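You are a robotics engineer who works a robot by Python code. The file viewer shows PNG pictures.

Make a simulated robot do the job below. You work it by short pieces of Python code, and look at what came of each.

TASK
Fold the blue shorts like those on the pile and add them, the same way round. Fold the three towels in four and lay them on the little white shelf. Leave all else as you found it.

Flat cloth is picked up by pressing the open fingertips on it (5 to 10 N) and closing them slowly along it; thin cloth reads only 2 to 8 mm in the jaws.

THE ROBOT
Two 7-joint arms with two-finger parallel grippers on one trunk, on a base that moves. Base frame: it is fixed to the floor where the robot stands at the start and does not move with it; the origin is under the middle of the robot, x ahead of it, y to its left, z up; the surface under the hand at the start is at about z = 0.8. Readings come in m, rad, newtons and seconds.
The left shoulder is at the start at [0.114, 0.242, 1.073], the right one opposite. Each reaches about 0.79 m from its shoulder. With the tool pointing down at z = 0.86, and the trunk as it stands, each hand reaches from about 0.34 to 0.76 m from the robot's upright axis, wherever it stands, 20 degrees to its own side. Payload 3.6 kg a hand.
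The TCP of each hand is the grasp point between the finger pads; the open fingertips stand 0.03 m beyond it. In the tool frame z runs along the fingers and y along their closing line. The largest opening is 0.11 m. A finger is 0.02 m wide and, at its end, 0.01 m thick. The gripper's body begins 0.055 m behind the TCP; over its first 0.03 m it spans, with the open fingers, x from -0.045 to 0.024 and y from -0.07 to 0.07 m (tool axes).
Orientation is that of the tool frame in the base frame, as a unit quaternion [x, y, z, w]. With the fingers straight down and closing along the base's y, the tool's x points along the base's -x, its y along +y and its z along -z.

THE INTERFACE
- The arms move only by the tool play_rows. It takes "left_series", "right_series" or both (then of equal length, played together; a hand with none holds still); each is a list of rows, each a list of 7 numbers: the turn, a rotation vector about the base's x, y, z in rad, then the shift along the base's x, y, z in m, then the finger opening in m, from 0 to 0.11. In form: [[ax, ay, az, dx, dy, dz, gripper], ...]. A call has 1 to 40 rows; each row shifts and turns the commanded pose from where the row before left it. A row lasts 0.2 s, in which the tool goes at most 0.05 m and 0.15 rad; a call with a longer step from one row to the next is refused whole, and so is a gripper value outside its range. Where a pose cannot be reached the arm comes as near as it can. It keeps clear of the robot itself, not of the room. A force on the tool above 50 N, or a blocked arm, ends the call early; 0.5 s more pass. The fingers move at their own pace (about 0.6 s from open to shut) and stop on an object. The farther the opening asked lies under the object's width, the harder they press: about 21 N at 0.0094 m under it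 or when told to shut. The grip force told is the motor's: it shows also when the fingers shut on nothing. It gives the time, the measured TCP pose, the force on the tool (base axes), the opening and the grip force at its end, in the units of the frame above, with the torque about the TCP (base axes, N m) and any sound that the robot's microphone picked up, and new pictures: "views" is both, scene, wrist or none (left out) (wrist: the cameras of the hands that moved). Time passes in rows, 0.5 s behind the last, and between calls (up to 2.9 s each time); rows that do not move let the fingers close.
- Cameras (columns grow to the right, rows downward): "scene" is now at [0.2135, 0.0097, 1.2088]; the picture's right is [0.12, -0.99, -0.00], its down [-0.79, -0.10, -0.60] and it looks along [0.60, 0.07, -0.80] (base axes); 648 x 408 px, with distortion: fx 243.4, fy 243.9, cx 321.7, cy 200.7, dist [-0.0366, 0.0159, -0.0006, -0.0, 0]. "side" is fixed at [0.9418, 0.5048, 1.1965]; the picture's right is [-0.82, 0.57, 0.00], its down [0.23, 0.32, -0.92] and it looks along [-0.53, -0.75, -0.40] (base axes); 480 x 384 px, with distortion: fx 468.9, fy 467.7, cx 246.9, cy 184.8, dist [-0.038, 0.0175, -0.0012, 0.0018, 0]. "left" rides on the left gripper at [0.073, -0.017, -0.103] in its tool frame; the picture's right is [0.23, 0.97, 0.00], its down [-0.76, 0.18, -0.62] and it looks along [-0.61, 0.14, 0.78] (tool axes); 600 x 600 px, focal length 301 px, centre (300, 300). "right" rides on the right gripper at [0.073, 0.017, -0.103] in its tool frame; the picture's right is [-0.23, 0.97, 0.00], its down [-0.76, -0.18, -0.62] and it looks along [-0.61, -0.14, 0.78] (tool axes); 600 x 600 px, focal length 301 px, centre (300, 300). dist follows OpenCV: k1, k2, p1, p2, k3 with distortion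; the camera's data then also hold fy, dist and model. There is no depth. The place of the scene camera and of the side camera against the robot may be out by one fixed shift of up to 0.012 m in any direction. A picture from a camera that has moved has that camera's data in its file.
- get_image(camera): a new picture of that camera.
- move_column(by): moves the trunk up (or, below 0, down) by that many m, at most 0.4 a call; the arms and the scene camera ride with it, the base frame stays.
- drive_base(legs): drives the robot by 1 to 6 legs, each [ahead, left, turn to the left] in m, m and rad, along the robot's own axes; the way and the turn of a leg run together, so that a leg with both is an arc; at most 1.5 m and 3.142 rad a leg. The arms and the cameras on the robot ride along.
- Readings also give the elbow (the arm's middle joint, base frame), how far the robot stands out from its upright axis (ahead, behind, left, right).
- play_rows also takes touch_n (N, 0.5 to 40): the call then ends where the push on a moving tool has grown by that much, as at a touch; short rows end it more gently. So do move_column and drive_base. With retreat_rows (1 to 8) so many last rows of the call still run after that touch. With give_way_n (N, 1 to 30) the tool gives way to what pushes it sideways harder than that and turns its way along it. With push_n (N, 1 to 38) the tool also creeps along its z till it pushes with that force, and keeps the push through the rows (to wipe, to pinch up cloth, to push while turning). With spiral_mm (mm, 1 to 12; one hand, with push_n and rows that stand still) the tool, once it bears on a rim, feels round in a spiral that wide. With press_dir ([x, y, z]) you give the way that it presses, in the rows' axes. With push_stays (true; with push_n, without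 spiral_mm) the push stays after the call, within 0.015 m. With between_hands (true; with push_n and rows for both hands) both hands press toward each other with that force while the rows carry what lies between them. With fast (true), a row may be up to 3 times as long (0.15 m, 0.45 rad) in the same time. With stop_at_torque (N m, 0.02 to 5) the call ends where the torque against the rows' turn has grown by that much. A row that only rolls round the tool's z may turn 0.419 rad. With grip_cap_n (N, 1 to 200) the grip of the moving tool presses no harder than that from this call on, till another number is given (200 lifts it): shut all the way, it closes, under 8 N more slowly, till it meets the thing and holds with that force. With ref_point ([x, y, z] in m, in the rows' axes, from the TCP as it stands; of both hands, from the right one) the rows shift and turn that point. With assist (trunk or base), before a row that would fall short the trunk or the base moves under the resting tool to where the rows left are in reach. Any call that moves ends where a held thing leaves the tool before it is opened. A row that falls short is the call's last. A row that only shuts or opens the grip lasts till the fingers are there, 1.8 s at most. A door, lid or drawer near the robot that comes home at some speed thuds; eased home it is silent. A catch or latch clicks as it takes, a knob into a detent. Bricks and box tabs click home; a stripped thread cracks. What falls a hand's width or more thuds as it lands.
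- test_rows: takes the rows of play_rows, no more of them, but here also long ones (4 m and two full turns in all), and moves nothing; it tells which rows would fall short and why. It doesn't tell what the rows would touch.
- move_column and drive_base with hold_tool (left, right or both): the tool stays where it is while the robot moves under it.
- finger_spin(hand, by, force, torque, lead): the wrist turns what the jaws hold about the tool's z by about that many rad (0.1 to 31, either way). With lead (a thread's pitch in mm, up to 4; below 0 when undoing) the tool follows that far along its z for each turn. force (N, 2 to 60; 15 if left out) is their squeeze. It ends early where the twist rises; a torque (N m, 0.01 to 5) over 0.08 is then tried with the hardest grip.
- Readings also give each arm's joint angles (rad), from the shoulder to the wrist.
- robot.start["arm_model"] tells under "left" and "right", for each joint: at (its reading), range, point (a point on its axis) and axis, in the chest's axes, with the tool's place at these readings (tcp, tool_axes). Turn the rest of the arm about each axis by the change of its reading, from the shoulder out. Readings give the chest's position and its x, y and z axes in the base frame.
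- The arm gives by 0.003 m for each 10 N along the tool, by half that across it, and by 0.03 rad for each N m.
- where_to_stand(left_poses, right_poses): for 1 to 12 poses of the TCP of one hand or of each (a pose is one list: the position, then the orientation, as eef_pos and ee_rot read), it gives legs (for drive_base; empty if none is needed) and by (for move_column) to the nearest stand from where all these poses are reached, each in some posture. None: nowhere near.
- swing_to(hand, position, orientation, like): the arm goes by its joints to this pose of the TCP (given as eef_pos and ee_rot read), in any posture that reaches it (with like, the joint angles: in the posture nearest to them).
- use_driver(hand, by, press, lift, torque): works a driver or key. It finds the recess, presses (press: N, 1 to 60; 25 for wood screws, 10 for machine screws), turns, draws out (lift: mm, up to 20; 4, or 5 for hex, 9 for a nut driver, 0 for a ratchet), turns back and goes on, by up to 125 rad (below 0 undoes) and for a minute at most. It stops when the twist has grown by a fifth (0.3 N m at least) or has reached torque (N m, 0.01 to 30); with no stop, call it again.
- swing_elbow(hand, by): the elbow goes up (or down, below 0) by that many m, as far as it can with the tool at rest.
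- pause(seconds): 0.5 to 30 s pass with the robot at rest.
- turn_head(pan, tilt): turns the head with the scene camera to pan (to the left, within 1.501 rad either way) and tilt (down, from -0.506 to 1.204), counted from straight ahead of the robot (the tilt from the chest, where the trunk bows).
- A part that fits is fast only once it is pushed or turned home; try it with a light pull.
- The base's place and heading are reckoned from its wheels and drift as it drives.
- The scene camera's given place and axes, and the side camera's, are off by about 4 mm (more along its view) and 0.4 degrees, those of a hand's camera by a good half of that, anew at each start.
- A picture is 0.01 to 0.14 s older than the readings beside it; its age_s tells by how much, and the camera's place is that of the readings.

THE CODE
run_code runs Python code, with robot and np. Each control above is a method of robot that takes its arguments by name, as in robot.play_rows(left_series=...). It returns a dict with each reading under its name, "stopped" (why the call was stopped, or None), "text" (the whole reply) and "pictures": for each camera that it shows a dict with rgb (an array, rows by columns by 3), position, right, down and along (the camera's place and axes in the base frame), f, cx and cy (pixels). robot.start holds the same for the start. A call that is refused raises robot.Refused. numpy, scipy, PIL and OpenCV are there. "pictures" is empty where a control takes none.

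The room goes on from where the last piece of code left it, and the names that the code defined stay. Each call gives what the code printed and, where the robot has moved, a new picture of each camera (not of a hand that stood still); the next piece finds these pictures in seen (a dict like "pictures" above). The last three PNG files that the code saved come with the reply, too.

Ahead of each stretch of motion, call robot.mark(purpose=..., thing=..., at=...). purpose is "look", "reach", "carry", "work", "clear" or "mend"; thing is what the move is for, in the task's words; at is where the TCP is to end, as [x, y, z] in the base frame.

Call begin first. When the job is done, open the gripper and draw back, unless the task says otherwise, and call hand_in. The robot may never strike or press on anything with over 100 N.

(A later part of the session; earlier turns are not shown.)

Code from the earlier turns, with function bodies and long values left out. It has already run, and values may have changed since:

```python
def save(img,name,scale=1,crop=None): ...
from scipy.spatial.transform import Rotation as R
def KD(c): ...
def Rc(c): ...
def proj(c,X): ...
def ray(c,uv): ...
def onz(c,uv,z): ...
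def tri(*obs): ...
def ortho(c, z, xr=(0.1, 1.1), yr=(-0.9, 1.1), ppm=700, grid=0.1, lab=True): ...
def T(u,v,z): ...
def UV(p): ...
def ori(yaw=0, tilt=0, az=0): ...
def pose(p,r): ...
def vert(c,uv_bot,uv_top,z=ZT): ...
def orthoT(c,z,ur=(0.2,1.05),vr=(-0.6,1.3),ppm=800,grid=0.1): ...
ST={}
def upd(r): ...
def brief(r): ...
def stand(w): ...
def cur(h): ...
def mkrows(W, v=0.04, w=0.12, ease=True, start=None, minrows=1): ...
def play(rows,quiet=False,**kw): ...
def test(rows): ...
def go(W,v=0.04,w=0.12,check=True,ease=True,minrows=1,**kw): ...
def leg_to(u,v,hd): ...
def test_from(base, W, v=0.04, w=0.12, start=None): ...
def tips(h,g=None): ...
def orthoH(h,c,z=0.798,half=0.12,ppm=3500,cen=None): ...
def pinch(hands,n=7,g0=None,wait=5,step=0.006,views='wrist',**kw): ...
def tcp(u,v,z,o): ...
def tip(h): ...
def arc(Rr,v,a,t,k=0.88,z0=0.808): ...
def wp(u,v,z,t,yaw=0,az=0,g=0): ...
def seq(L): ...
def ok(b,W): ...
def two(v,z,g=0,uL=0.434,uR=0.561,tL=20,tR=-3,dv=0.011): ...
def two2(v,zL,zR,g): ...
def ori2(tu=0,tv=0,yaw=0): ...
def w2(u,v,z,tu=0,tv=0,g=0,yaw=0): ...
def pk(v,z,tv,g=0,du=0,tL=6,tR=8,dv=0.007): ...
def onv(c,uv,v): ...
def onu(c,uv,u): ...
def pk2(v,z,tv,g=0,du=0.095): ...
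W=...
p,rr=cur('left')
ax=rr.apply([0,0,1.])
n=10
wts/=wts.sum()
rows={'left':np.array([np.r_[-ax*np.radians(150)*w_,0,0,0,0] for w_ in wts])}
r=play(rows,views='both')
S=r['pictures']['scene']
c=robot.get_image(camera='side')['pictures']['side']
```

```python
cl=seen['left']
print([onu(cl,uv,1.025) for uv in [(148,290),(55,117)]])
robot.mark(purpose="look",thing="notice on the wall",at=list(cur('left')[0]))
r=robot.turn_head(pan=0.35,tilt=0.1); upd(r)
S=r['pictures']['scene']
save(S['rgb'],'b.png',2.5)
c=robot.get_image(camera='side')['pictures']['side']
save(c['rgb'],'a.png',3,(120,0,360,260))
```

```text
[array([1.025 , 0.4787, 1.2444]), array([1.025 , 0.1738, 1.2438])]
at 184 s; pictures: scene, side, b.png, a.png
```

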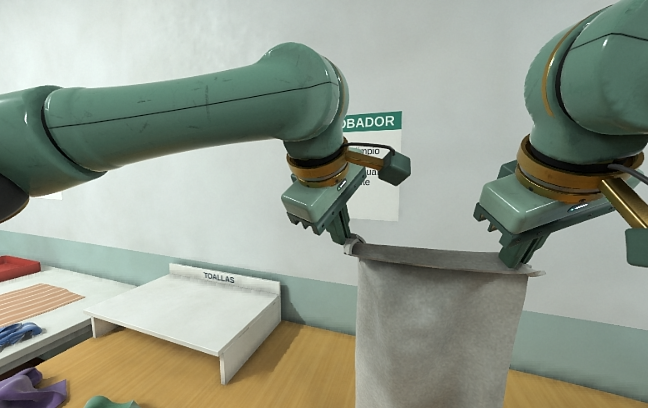

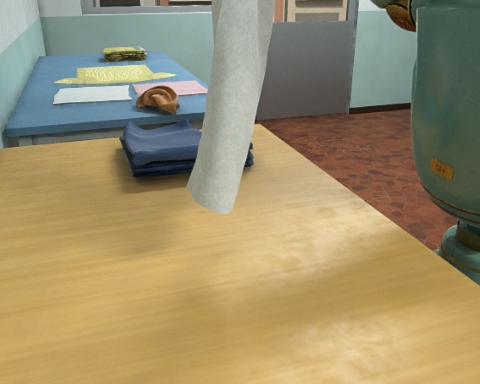

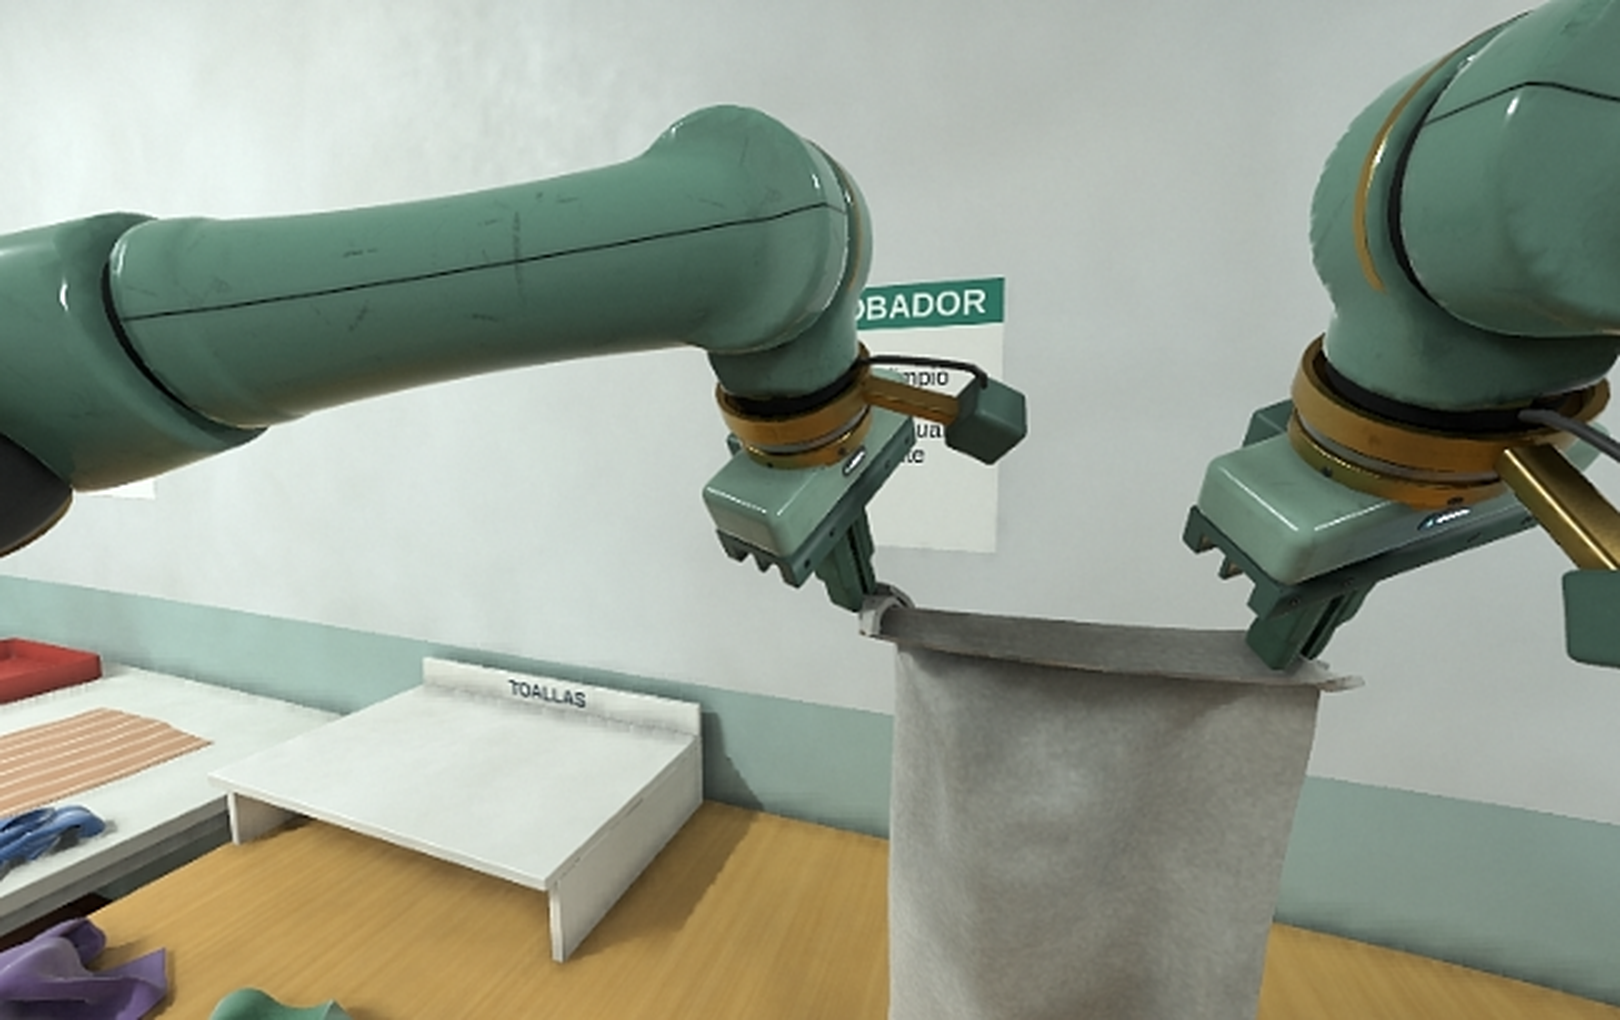

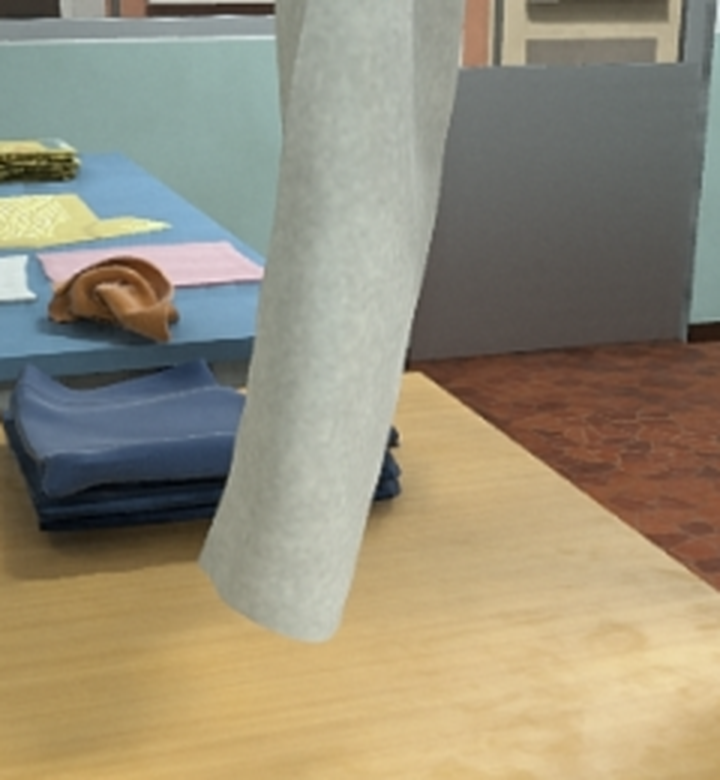

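```python
r=robot.turn_head(pan=0.0,tilt=0.9); upd(r)
def tw(u,z,t,vc=0.125,sp=0.212,yL=70,yR=30,g=0): return {'left':w2(u,vc+sp/2,z,t,yaw=yL,g=g),'right':w2(u,vc-sp/2,z,t,yaw=yR,g=g)}
robot.mark(purpose="work",thing="grey towel",at=list(tw(0.57,1.01,38)['right'][0]))
W=seq([tw(0.70,1.29,55),tw(0.79,1.265,62)]); W2=seq([tw(0.78,1.235,60),tw(0.68,1.125,50),tw(0.57,1.01,38)])
print(test(mkrows({h:W[h]+W2[h] for h in W},0.025)))
r=go(W,v=0.025,quiet=True)
r=go(W2,v=0.025,views='both')
S=r['pictures']['scene']; c=robot.get_image(camera='side')['pictures']['side']
save(c['rgb'],'a.png',3.5,(0,0,400,330))
save(S['rgb'],'b.png',4,(160,40,480,300))
```

```text
every row is in reach
t=192.8 stop=None
 left uvz=[0.5526 0.2322 1.0325] F=[ 0.2 -0.2 -0.2] w=0.0029 gf=21.0
 right uvz=[0.5523 0.0185 1.0328] F=[ 0.8  1.1 -0.3] w=0.0039 gf=20.6
 base uv=[-0.0029  0.0993] head=0.6 chest=[0.0814, 0.0816, 1.1761]
 left joints allow a turn about the tool's z of: [6.109, -0.698]
 right joints allow a turn about the tool's z of: [1.396, -4.538]
at 193 s; pictures: scene, right, left, side, a.png, b.png
```

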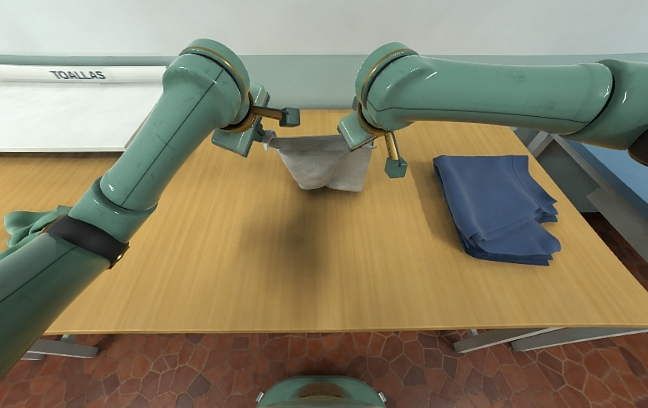

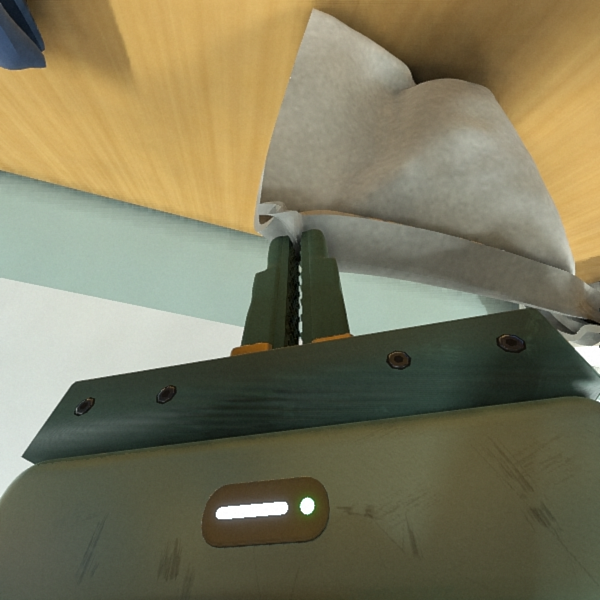

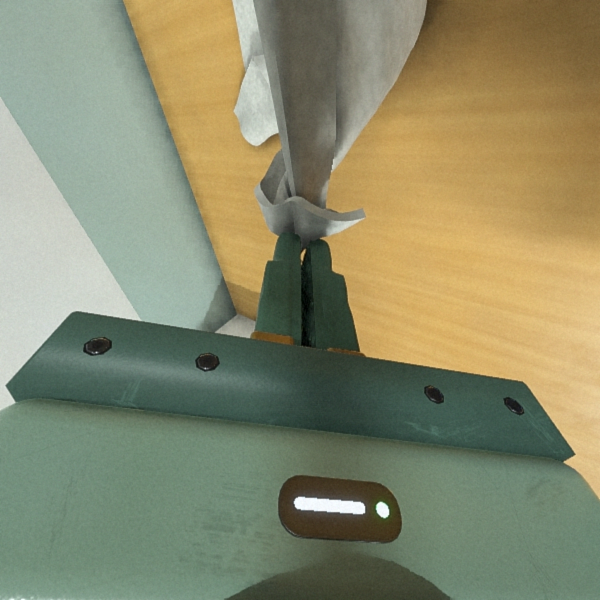

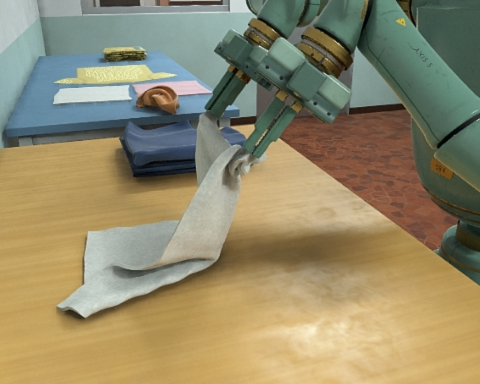

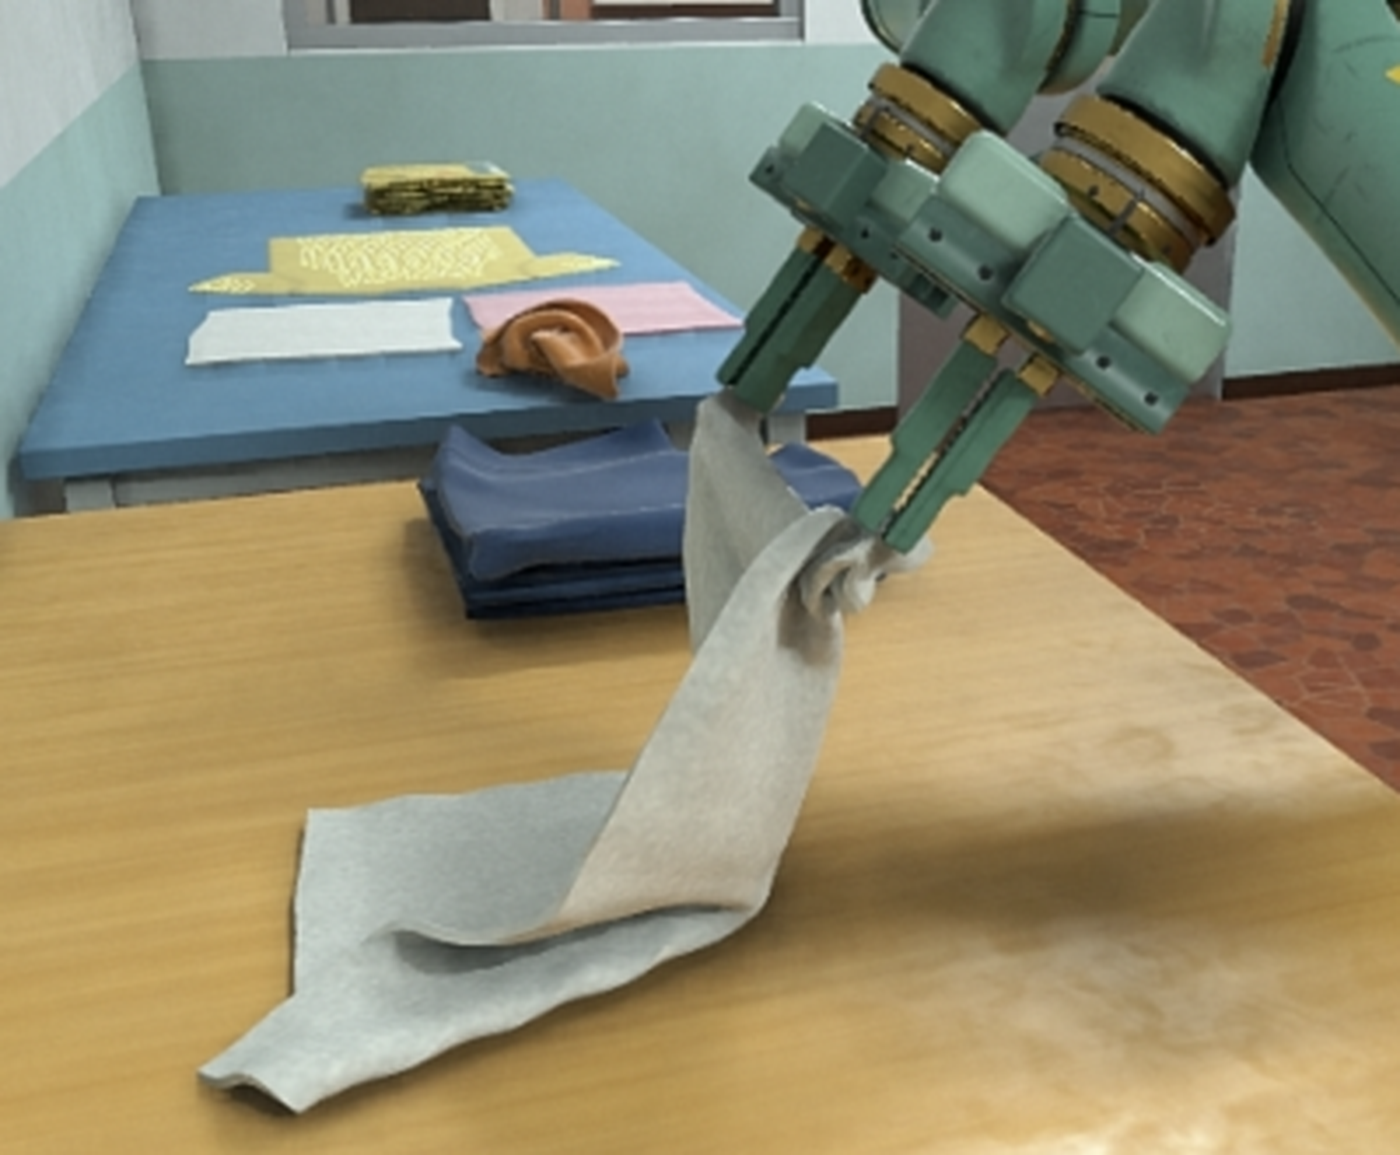

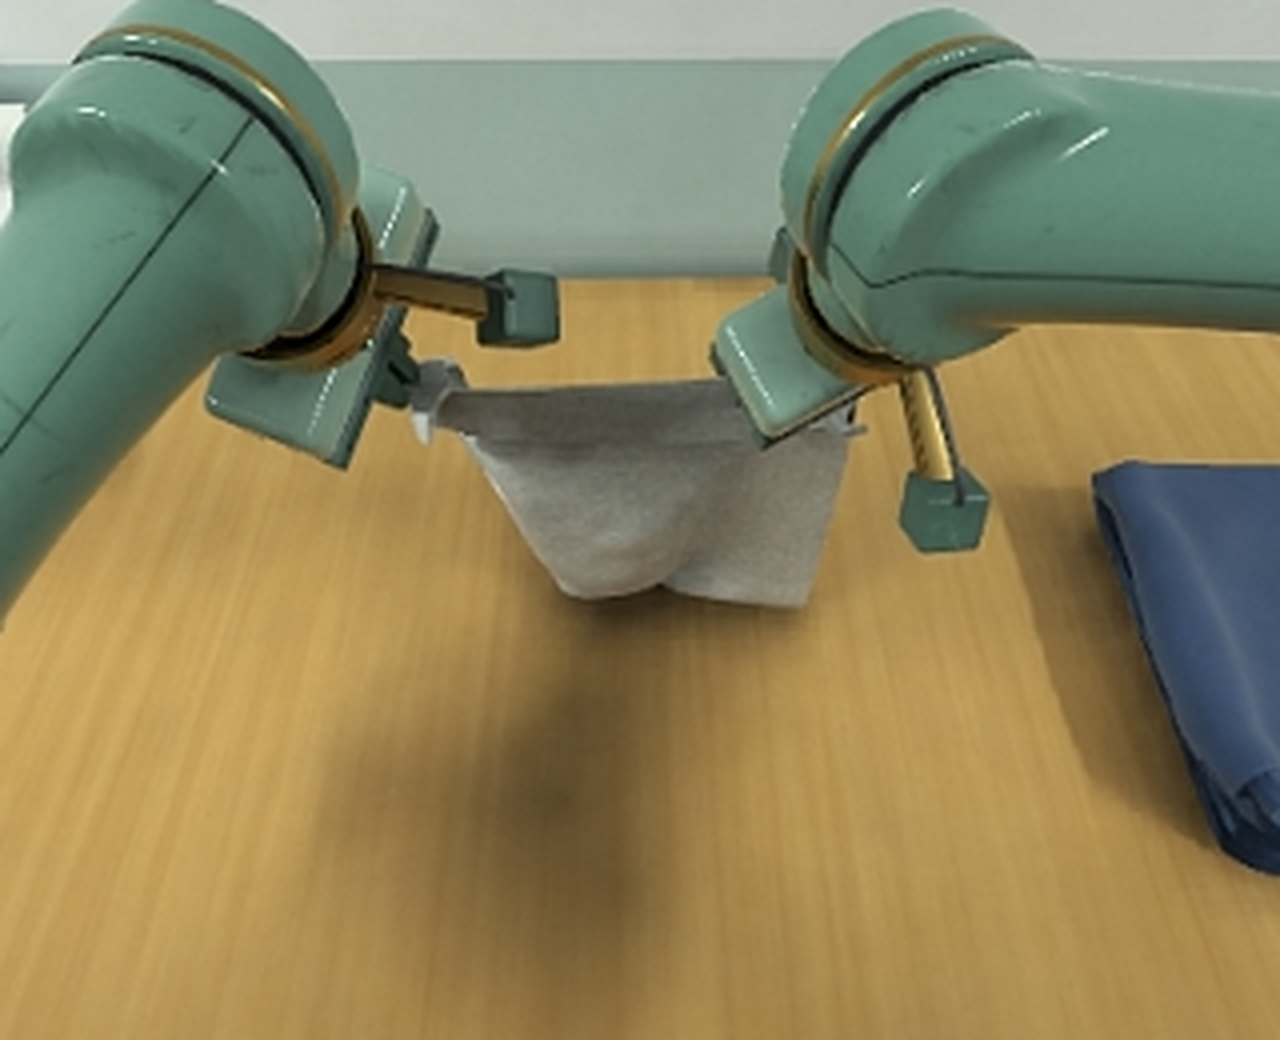

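```python
r=go(seq([tw(0.47,0.915,26),tw(0.40,0.85,16),tw(0.365,0.825,12,sp=0.218)]),v=0.025,quiet=True)
robot.mark(purpose="clear",thing="grey towel",at=list(w2(0.40,-0.08,0.97,8)[0]))
r=go(seq([tw(0.363,0.828,12,sp=0.222,g=0.04)]),v=0.002,minrows=3,quiet=True)
r=go({'left':[w2(0.355,0.25,0.87,10,yaw=60,g=0.04),w2(0.40,0.34,0.98,8,yaw=0,g=0.04)],'right':[w2(0.355,0.005,0.87,10,yaw=25,g=0.04),w2(0.40,-0.08,0.98,8,yaw=0,g=0.04)]},v=0.03,w=0.14,views='both')
S=r['pictures']['scene']; c=robot.get_image(camera='side')['pictures']['side']
save(c['rgb'],'a.png',3.5,(20,120,440,384))
save(orthoT(S,0.803,(0.25,0.9),(-0.15,0.45),1700,0.05),'b.png')
```

```text
NOT MOVED: left hand would fall short: row 5, 6, 7, 8, 9, 10, 11, 12 (row 5: the arm would meet the robot's body; short by 0.024 m and 0.035 rad; another posture of the arm reaches the last pose; with assist the robot looks for a place from which the rows are in reach)
Traceback (most recent call last):
  File "code57", line 2, in <module>
    r=go(seq([tw(0.47,0.915,26),tw(0.40,0.85,16),tw(0.365,0.825,12,sp=0.218)]),v=0.025,quiet=True)
  File "code9", line 62, in go
    if 'every row is in reach' not in t: print('NOT MOVED:',t); raise RuntimeError('reach')
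                                                                ^^^^^^^^^^^^^^^^^^^^^^^^^^^
RuntimeError: reach
at 193 s; pictures: scene, side
```

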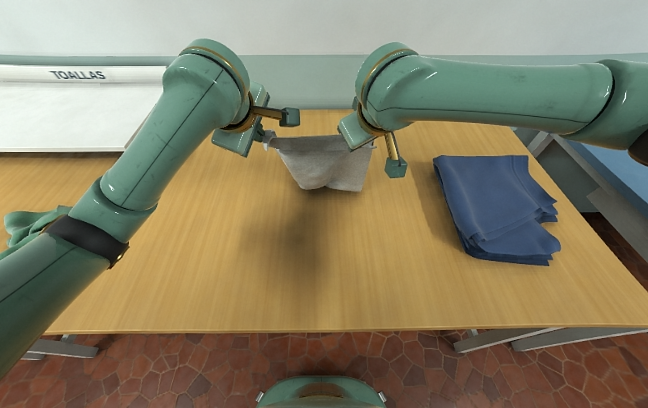

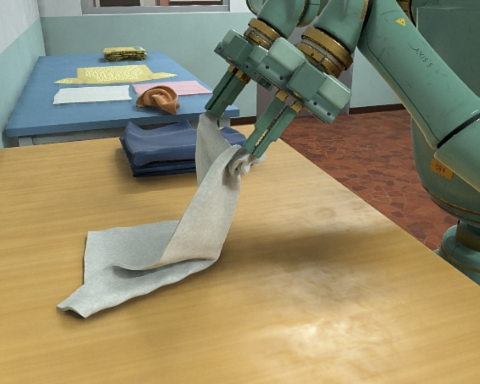

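```python
print(ST['left_joint angles'],UV(ST['left_elbow']),ST['right_joint angles'],UV(ST['right_elbow']))
def tw2(u,z,t,tvL,yL,sp=0.212,g=0,vc=0.125): return {'left':w2(u,vc+sp/2,z,t,tvL,yaw=yL,g=g),'right':w2(u,vc-sp/2,z,t,yaw=30,g=g)}
for tv,y in [(-20,70),(-35,70),(-45,70),(-35,50),(-45,40),(-20,30),(0,30),(-45,10)]:
    W=seq([tw2(0.47,0.915,24,tv*0.6,70+(y-70)*0.6),tw2(0.40,0.85,15,tv,y),tw2(0.365,0.827,12,tv,y,0.218)])
    print(tv,y,test(mkrows(W,0.025))[:150])
```

```text
[1.075, 0.36, -0.735, 1.983, 1.391, -2.419, 3.002] [0.322  0.4366 1.009 ] [1.763, 0.501, -1.581, 1.927, 1.494, -1.792, 1.51] [ 0.3665 -0.2621  1.1828]
-20 70 every row is in reach
-35 70 every row is in reach
-45 70 every row is in reach
-35 50 every row is in reach
-45 40 every row is in reach
-20 30 every row is in reach
0 30 every row is in reach
-45 10 every row is in reach
at 193 s; pictures: scene, side
```

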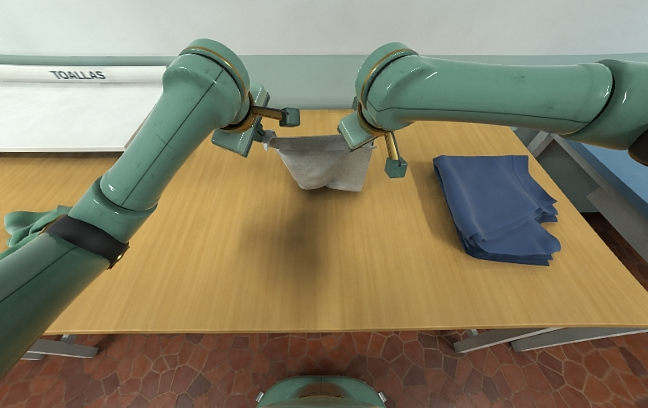

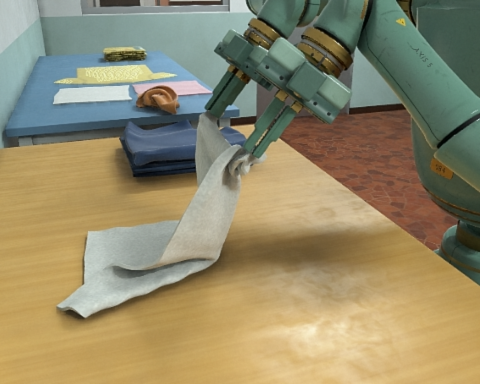

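```python
robot.mark(purpose="work",thing="grey towel",at=list(tw2(0.365,0.827,12,-40,50)['right'][0]))
r=go(seq([tw2(0.47,0.915,24,-24,58),tw2(0.40,0.85,15,-38,50),tw2(0.365,0.827,12,-42,48,0.22)]),v=0.025,views='both')
print(UV(ST['left_elbow']))
S=r['pictures']['scene']; c=robot.get_image(camera='side')['pictures']['side']
save(c['rgb'],'a.png',3.5,(20,120,440,384))
save(orthoT(S,0.803,(0.25,0.9),(-0.15,0.45),1700,0.05),'b.png')
```

```text
t=196.4 stop=None
 left uvz=[0.3589 0.2525 0.8482] F=[ 0.3  0.3 -0.1] w=0.0029 gf=20.7
 right uvz=[0.3588 0.0154 0.8544] F=[ 0.9  0.4 -0.1] w=0.0038 gf=20.6
 base uv=[-0.0029  0.0993] head=0.6 chest=[0.0817, 0.0816, 1.1756]
 left joints allow a turn about the tool's z of: [4.887, -0.873]
 right joints allow a turn about the tool's z of: [1.047, -4.887]
[0.0785 0.5176 0.9129]
at 196 s; pictures: scene, right, left, side, a.png, b.png
```

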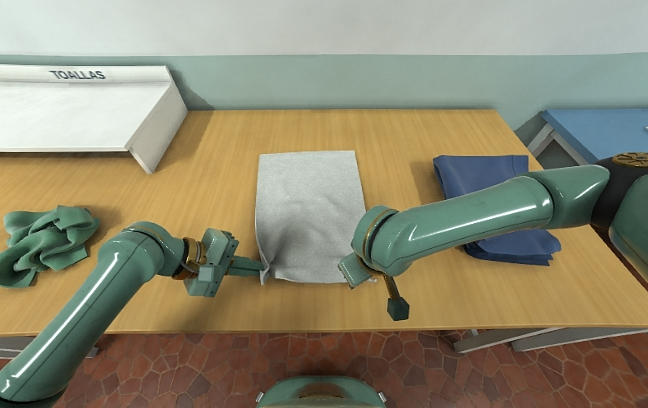

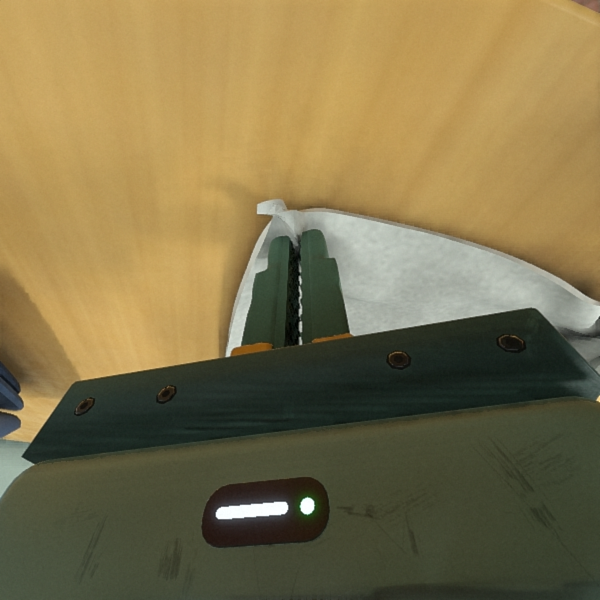

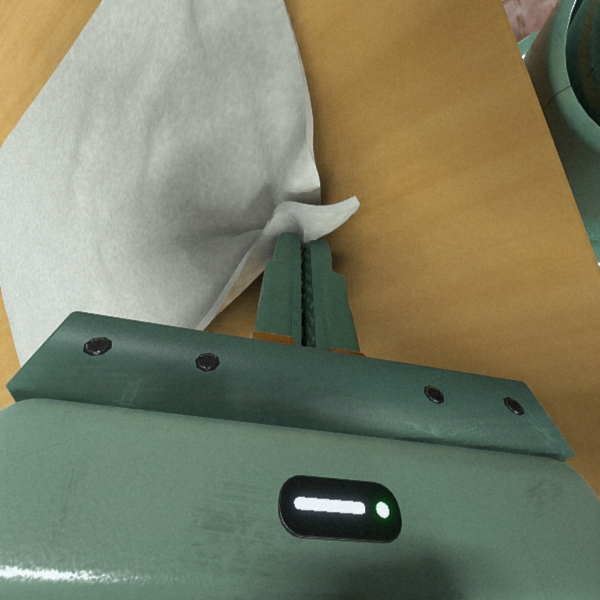

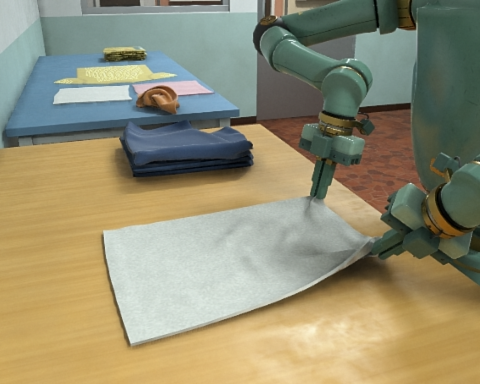

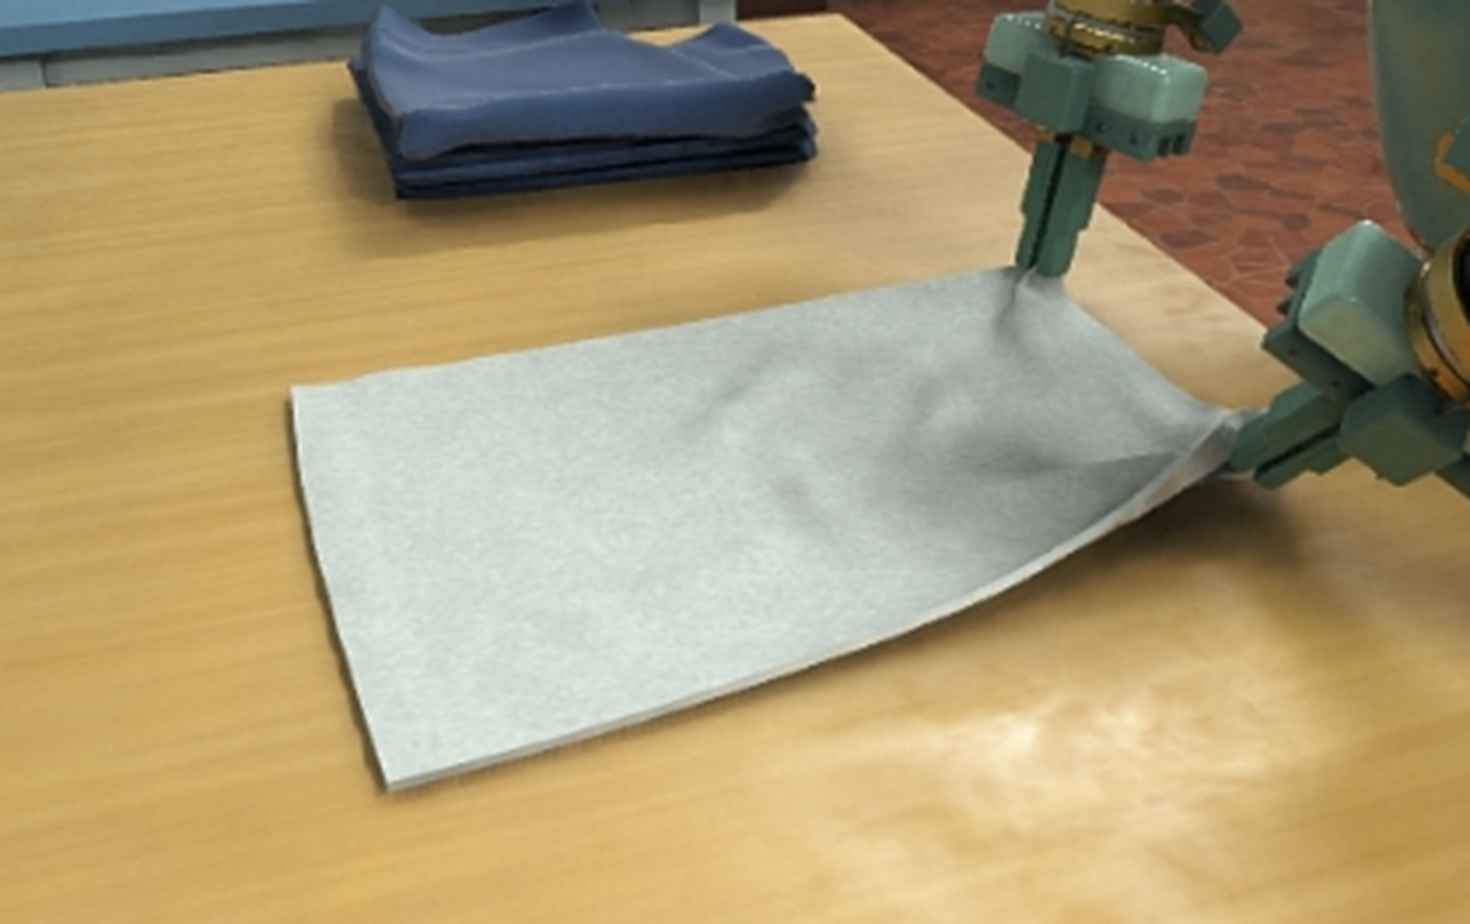

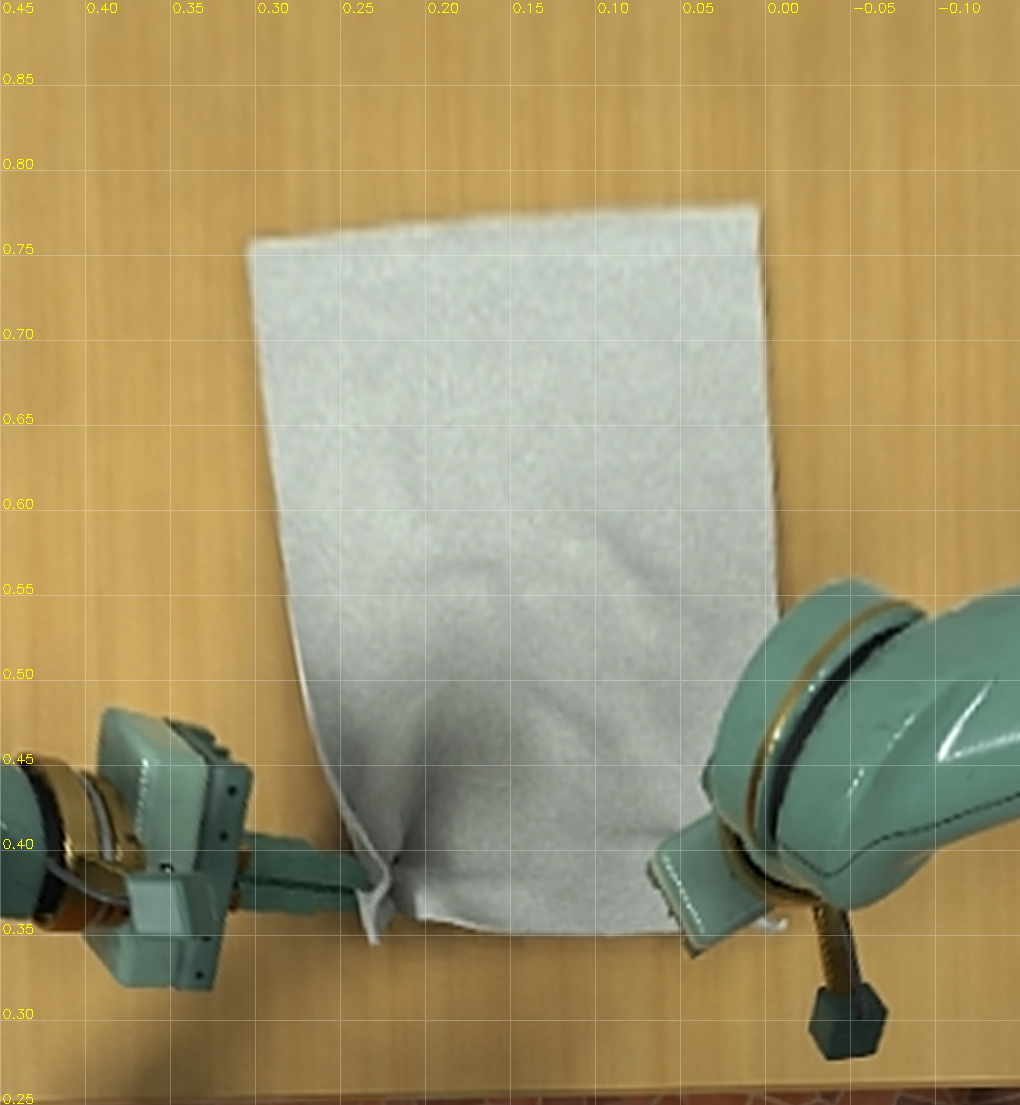

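```python
robot.mark(purpose="clear",thing="grey towel",at=list(w2(0.50,-0.04,0.97,15)[0]))
r=go({'left':[w2(0.357,0.25,0.82,12,-45,yaw=45)],'right':[w2(0.362,0.010,0.811,10,yaw=30)]},v=0.008,quiet=True)
r=go({'left':[w2(0.357,0.25,0.826,12,-45,yaw=45,g=0.03)],'right':[w2(0.362,0.008,0.811,10,yaw=30,g=0.036)]},v=0.003,minrows=3,quiet=True)
r=go({'left':[w2(0.345,0.295,0.835,10,-42,yaw=42,g=0.03),w2(0.38,0.33,0.90,10,-22,yaw=20,g=0.036),w2(0.48,0.33,0.97,15,0,yaw=0,g=0.036)],
      'right':[w2(0.36,0.005,0.835,10,yaw=28,g=0.036),w2(0.39,-0.02,0.90,10,yaw=15,g=0.036),w2(0.48,-0.04,0.97,15,yaw=0,g=0.036)]},v=0.03,w=0.14,views='both')
print(UV(ST['left_elbow']))
S=r['pictures']['scene']; c=robot.get_image(camera='side')['pictures']['side']
save(c['rgb'],'a.png',3.5,(20,120,440,384))
save(orthoT(S,0.803,(0.25,0.9),(-0.15,0.45),1700,0.05),'b.png')
```

```text
t=201.8 stop=None
 left uvz=[0.474  0.3295 0.9972] F=[ 0.4  0.3 -0.2] w=0.0357 gf=0.1
 right uvz=[ 0.4733 -0.0401  0.9959] F=[0.7 0.2 0.1] w=0.0356 gf=0.1
 base uv=[-0.0029  0.0993] head=0.6 chest=[0.0816, 0.0815, 1.1761]
 left joints allow a turn about the tool's z of: [5.061, -1.222]
 right joints allow a turn about the tool's z of: [1.047, -5.411]
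[0.2797 0.5481 1.059 ]
at 202 s; pictures: scene, right, left, side, a.png, b.png
```

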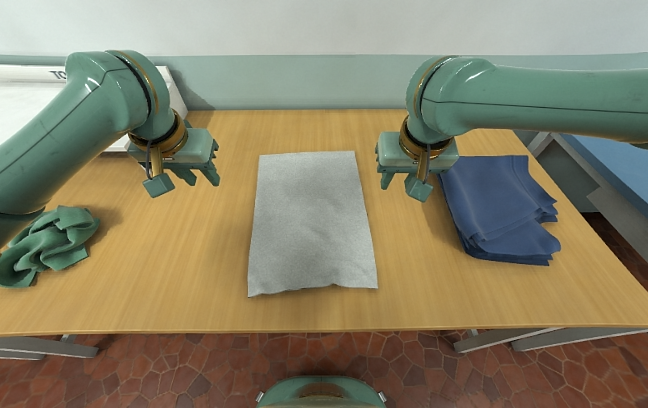

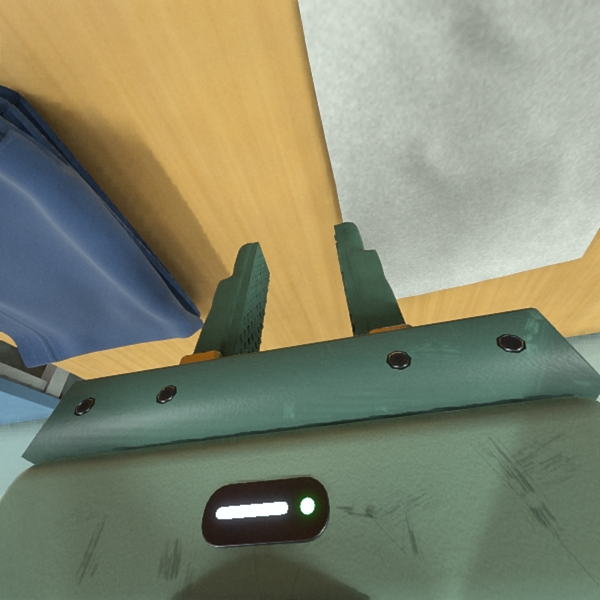

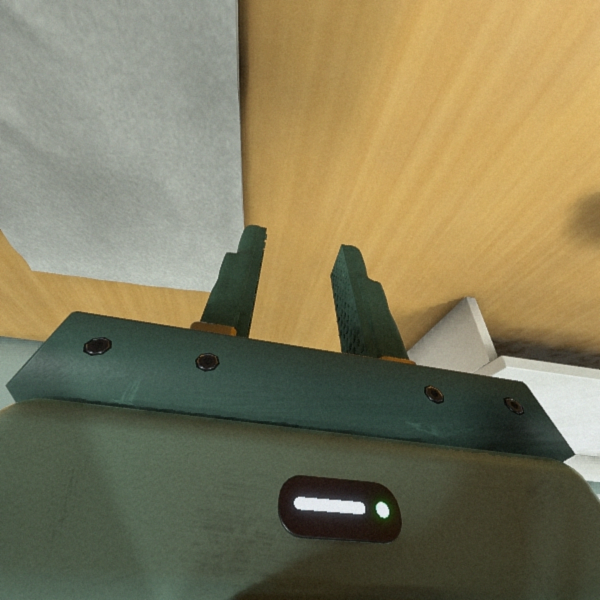

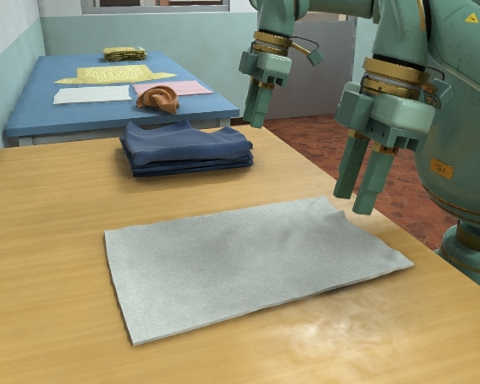

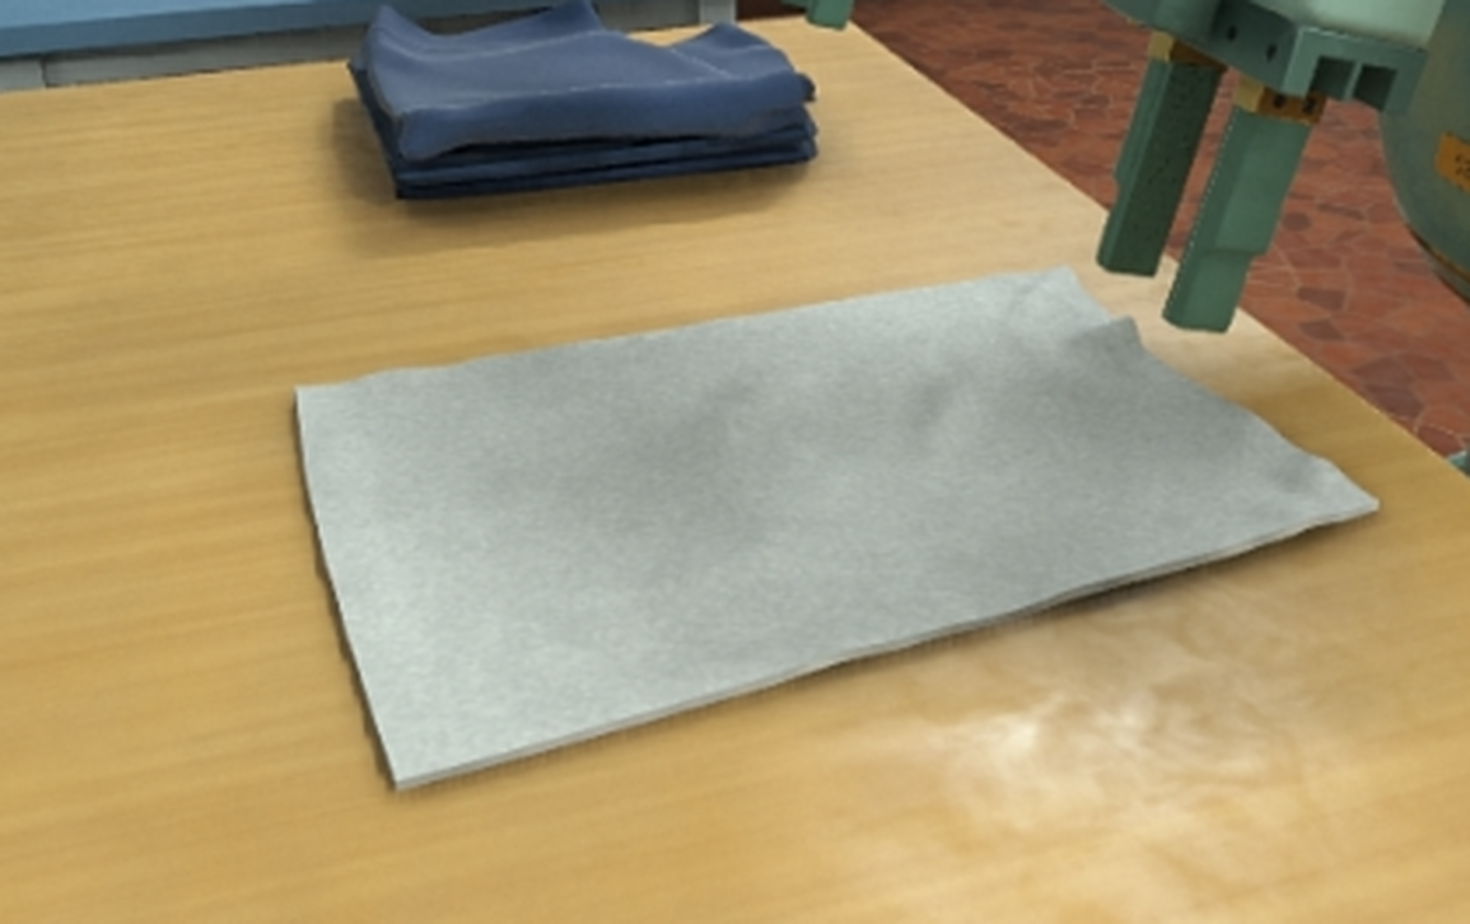

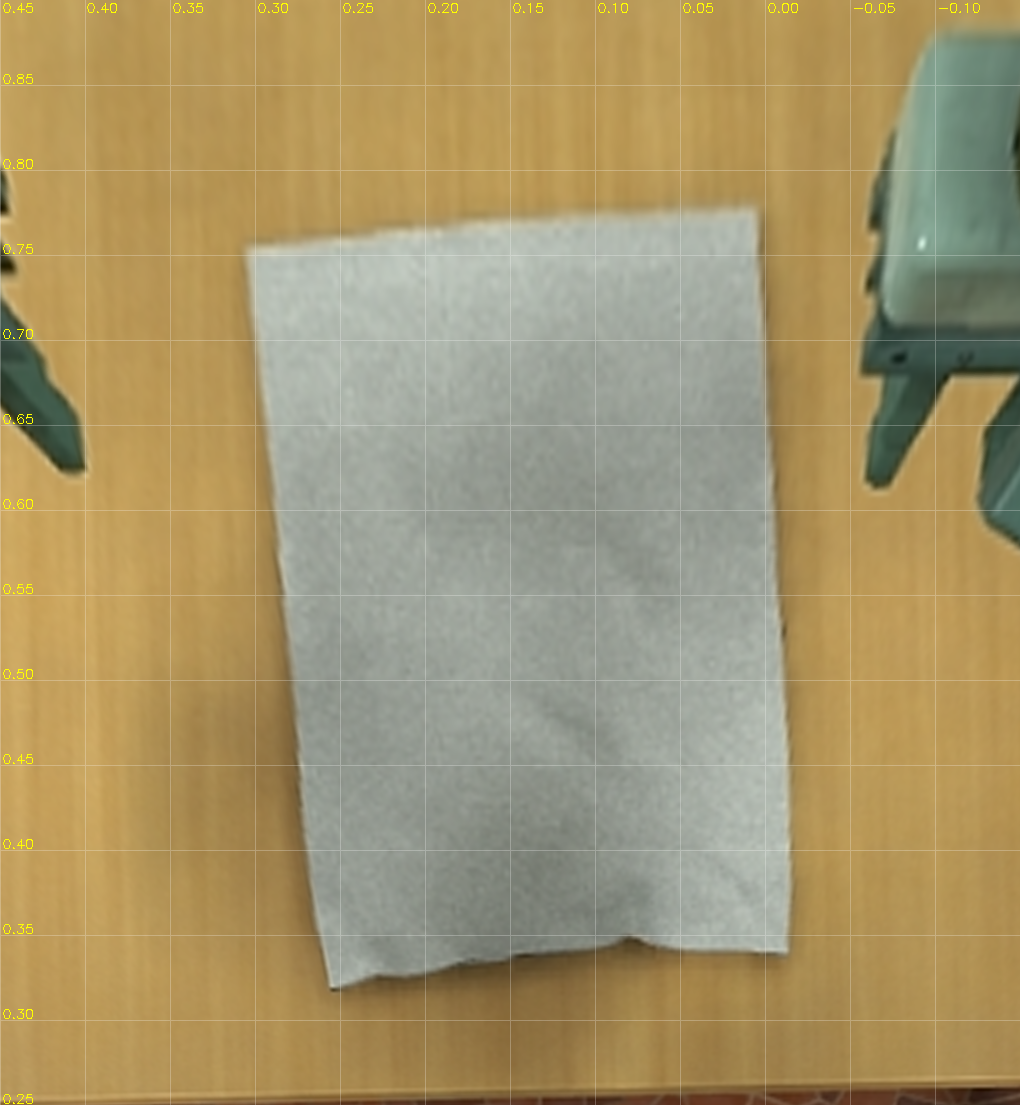

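```python
def tw3(u,vc,z,t,sp,ang,g=0,yL=0,yR=0):
    # two hands on a line through (u,vc), turned by ang (deg, CCW) from the v axis; tilt t toward the line's normal
    a=np.radians(ang); d=np.array([-np.sin(a),np.cos(a)]); out={}
    for h,s,y in(('left',1,yL),('right',-1,yR)):
        p=np.array([u,vc])+s*d*sp/2
        oo=R.from_euler('z',a)*ori2(t,0,y); out[h]=(tcp(p[0],p[1],z,oo),oo,g)
    return out
F=seq([tw3(0.73,0.153,0.87,22,0.244,4.5),tw3(0.752,0.154,0.807,24,0.244,4.5),tw3(0.65,0.147,0.92,22,0.22,4.5),tw3(0.55,0.14,1.0,20,0.22,4.5),tw3(0.45,0.132,0.91,18,0.22,4.5),tw3(0.352,0.124,0.82,15,0.22,4.5),tw3(0.31,0.122,0.81,0,0.26,4.5)])
for b in [(0.0,0.10,0.6),(0.03,0.11,4),(0.04,0.11,4),(0.05,0.11,4),(0.06,0.11,4)]: print(b,test_from(b,F)[:330])
```

```text
(0.0, 0.1, 0.6) right hand would fall short: row 8, 9 (row 8: the arm is stretched; short by 0.014 m and 0.017 rad; another posture of the arm reaches the last pose; with assist the robot looks for a place from which the rows are in reach)
(0.03, 0.11, 4) every row is in reach
(0.04, 0.11, 4) every row is in reach
(0.05, 0.11, 4) every row is in reach
(0.06, 0.11, 4) left hand would fall short: row 24 (row 24: the arm would meet the robot's body; short by 0.019 m and 0.122 rad; the last pose is in reach with the trunk moved by 0.05 m; with assist the robot looks for a place from which the rows are in reach)
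at 202 s; pictures: scene, side
```

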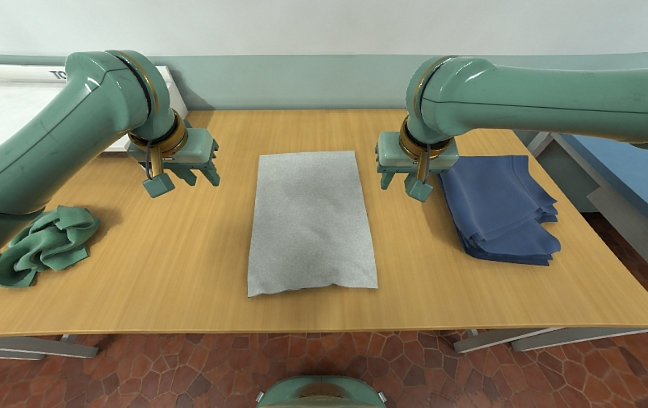

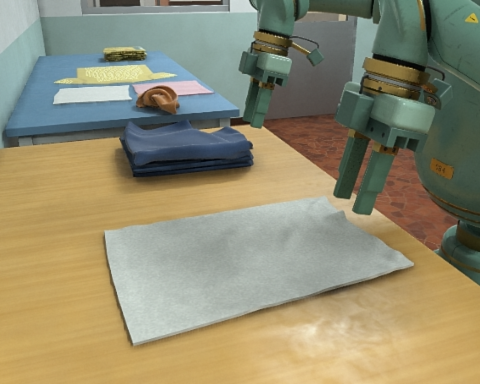

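```python
for t in (30,33,36):
  F=seq([tw3(0.73,0.153,0.87,t,0.244,4.5),tw3(0.752,0.154,0.807,t,0.244,4.5),tw3(0.65,0.147,0.92,t,0.22,4.5),tw3(0.55,0.14,1.0,t,0.22,4.5),tw3(0.45,0.132,0.91,30,0.22,4.5),tw3(0.352,0.124,0.82,25,0.22,4.5),tw3(0.31,0.122,0.81,5,0.26,4.5)])
  print(t,test(mkrows(F))[:330])
robot.mark(purpose="reach",thing="grey towel",at=list(tw3(0.748,0.154,0.81,32,0.244,4.5)['right'][0]))
r=go(seq([tw3(0.71,0.152,0.885,30,0.25,4.5,0.036),tw3(0.745,0.154,0.833,32,0.244,4.5,0.036)]),v=0.035,views='wrist')
save(np.hstack([orthoH('left',r['pictures']['left'],0.805,0.08,5000)[:790,:790],orthoH('right',r['pictures']['right'],0.806,0.08,5000)[:790,:790]]),'a.png')
```

```text
30 right hand would fall short: row 9 (row 9: the arm is stretched; short by 0.016 m and 0.0 rad; another posture of the arm reaches the last pose; with assist the robot looks for a place from which the rows are in reach)
33 every row is in reach
36 every row is in reach
t=204.5 stop=None
 left uvz=[0.7198 0.275  0.8569] F=[0.3 0.4 0.3] w=0.0357 gf=0.0
 right uvz=[0.7377 0.0309 0.856 ] F=[ 0.7  0.3 -0.5] w=0.0356 gf=0.0
 base uv=[-0.0028  0.0992] head=0.6 chest=[0.082, 0.0811, 1.1751]
 left joints allow a turn about the tool's z of: [4.014, -2.793]
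 right joints allow a turn about the tool's z of: [0.0, 0.0]
at 205 s; pictures: scene, right, left, side, a.png
```

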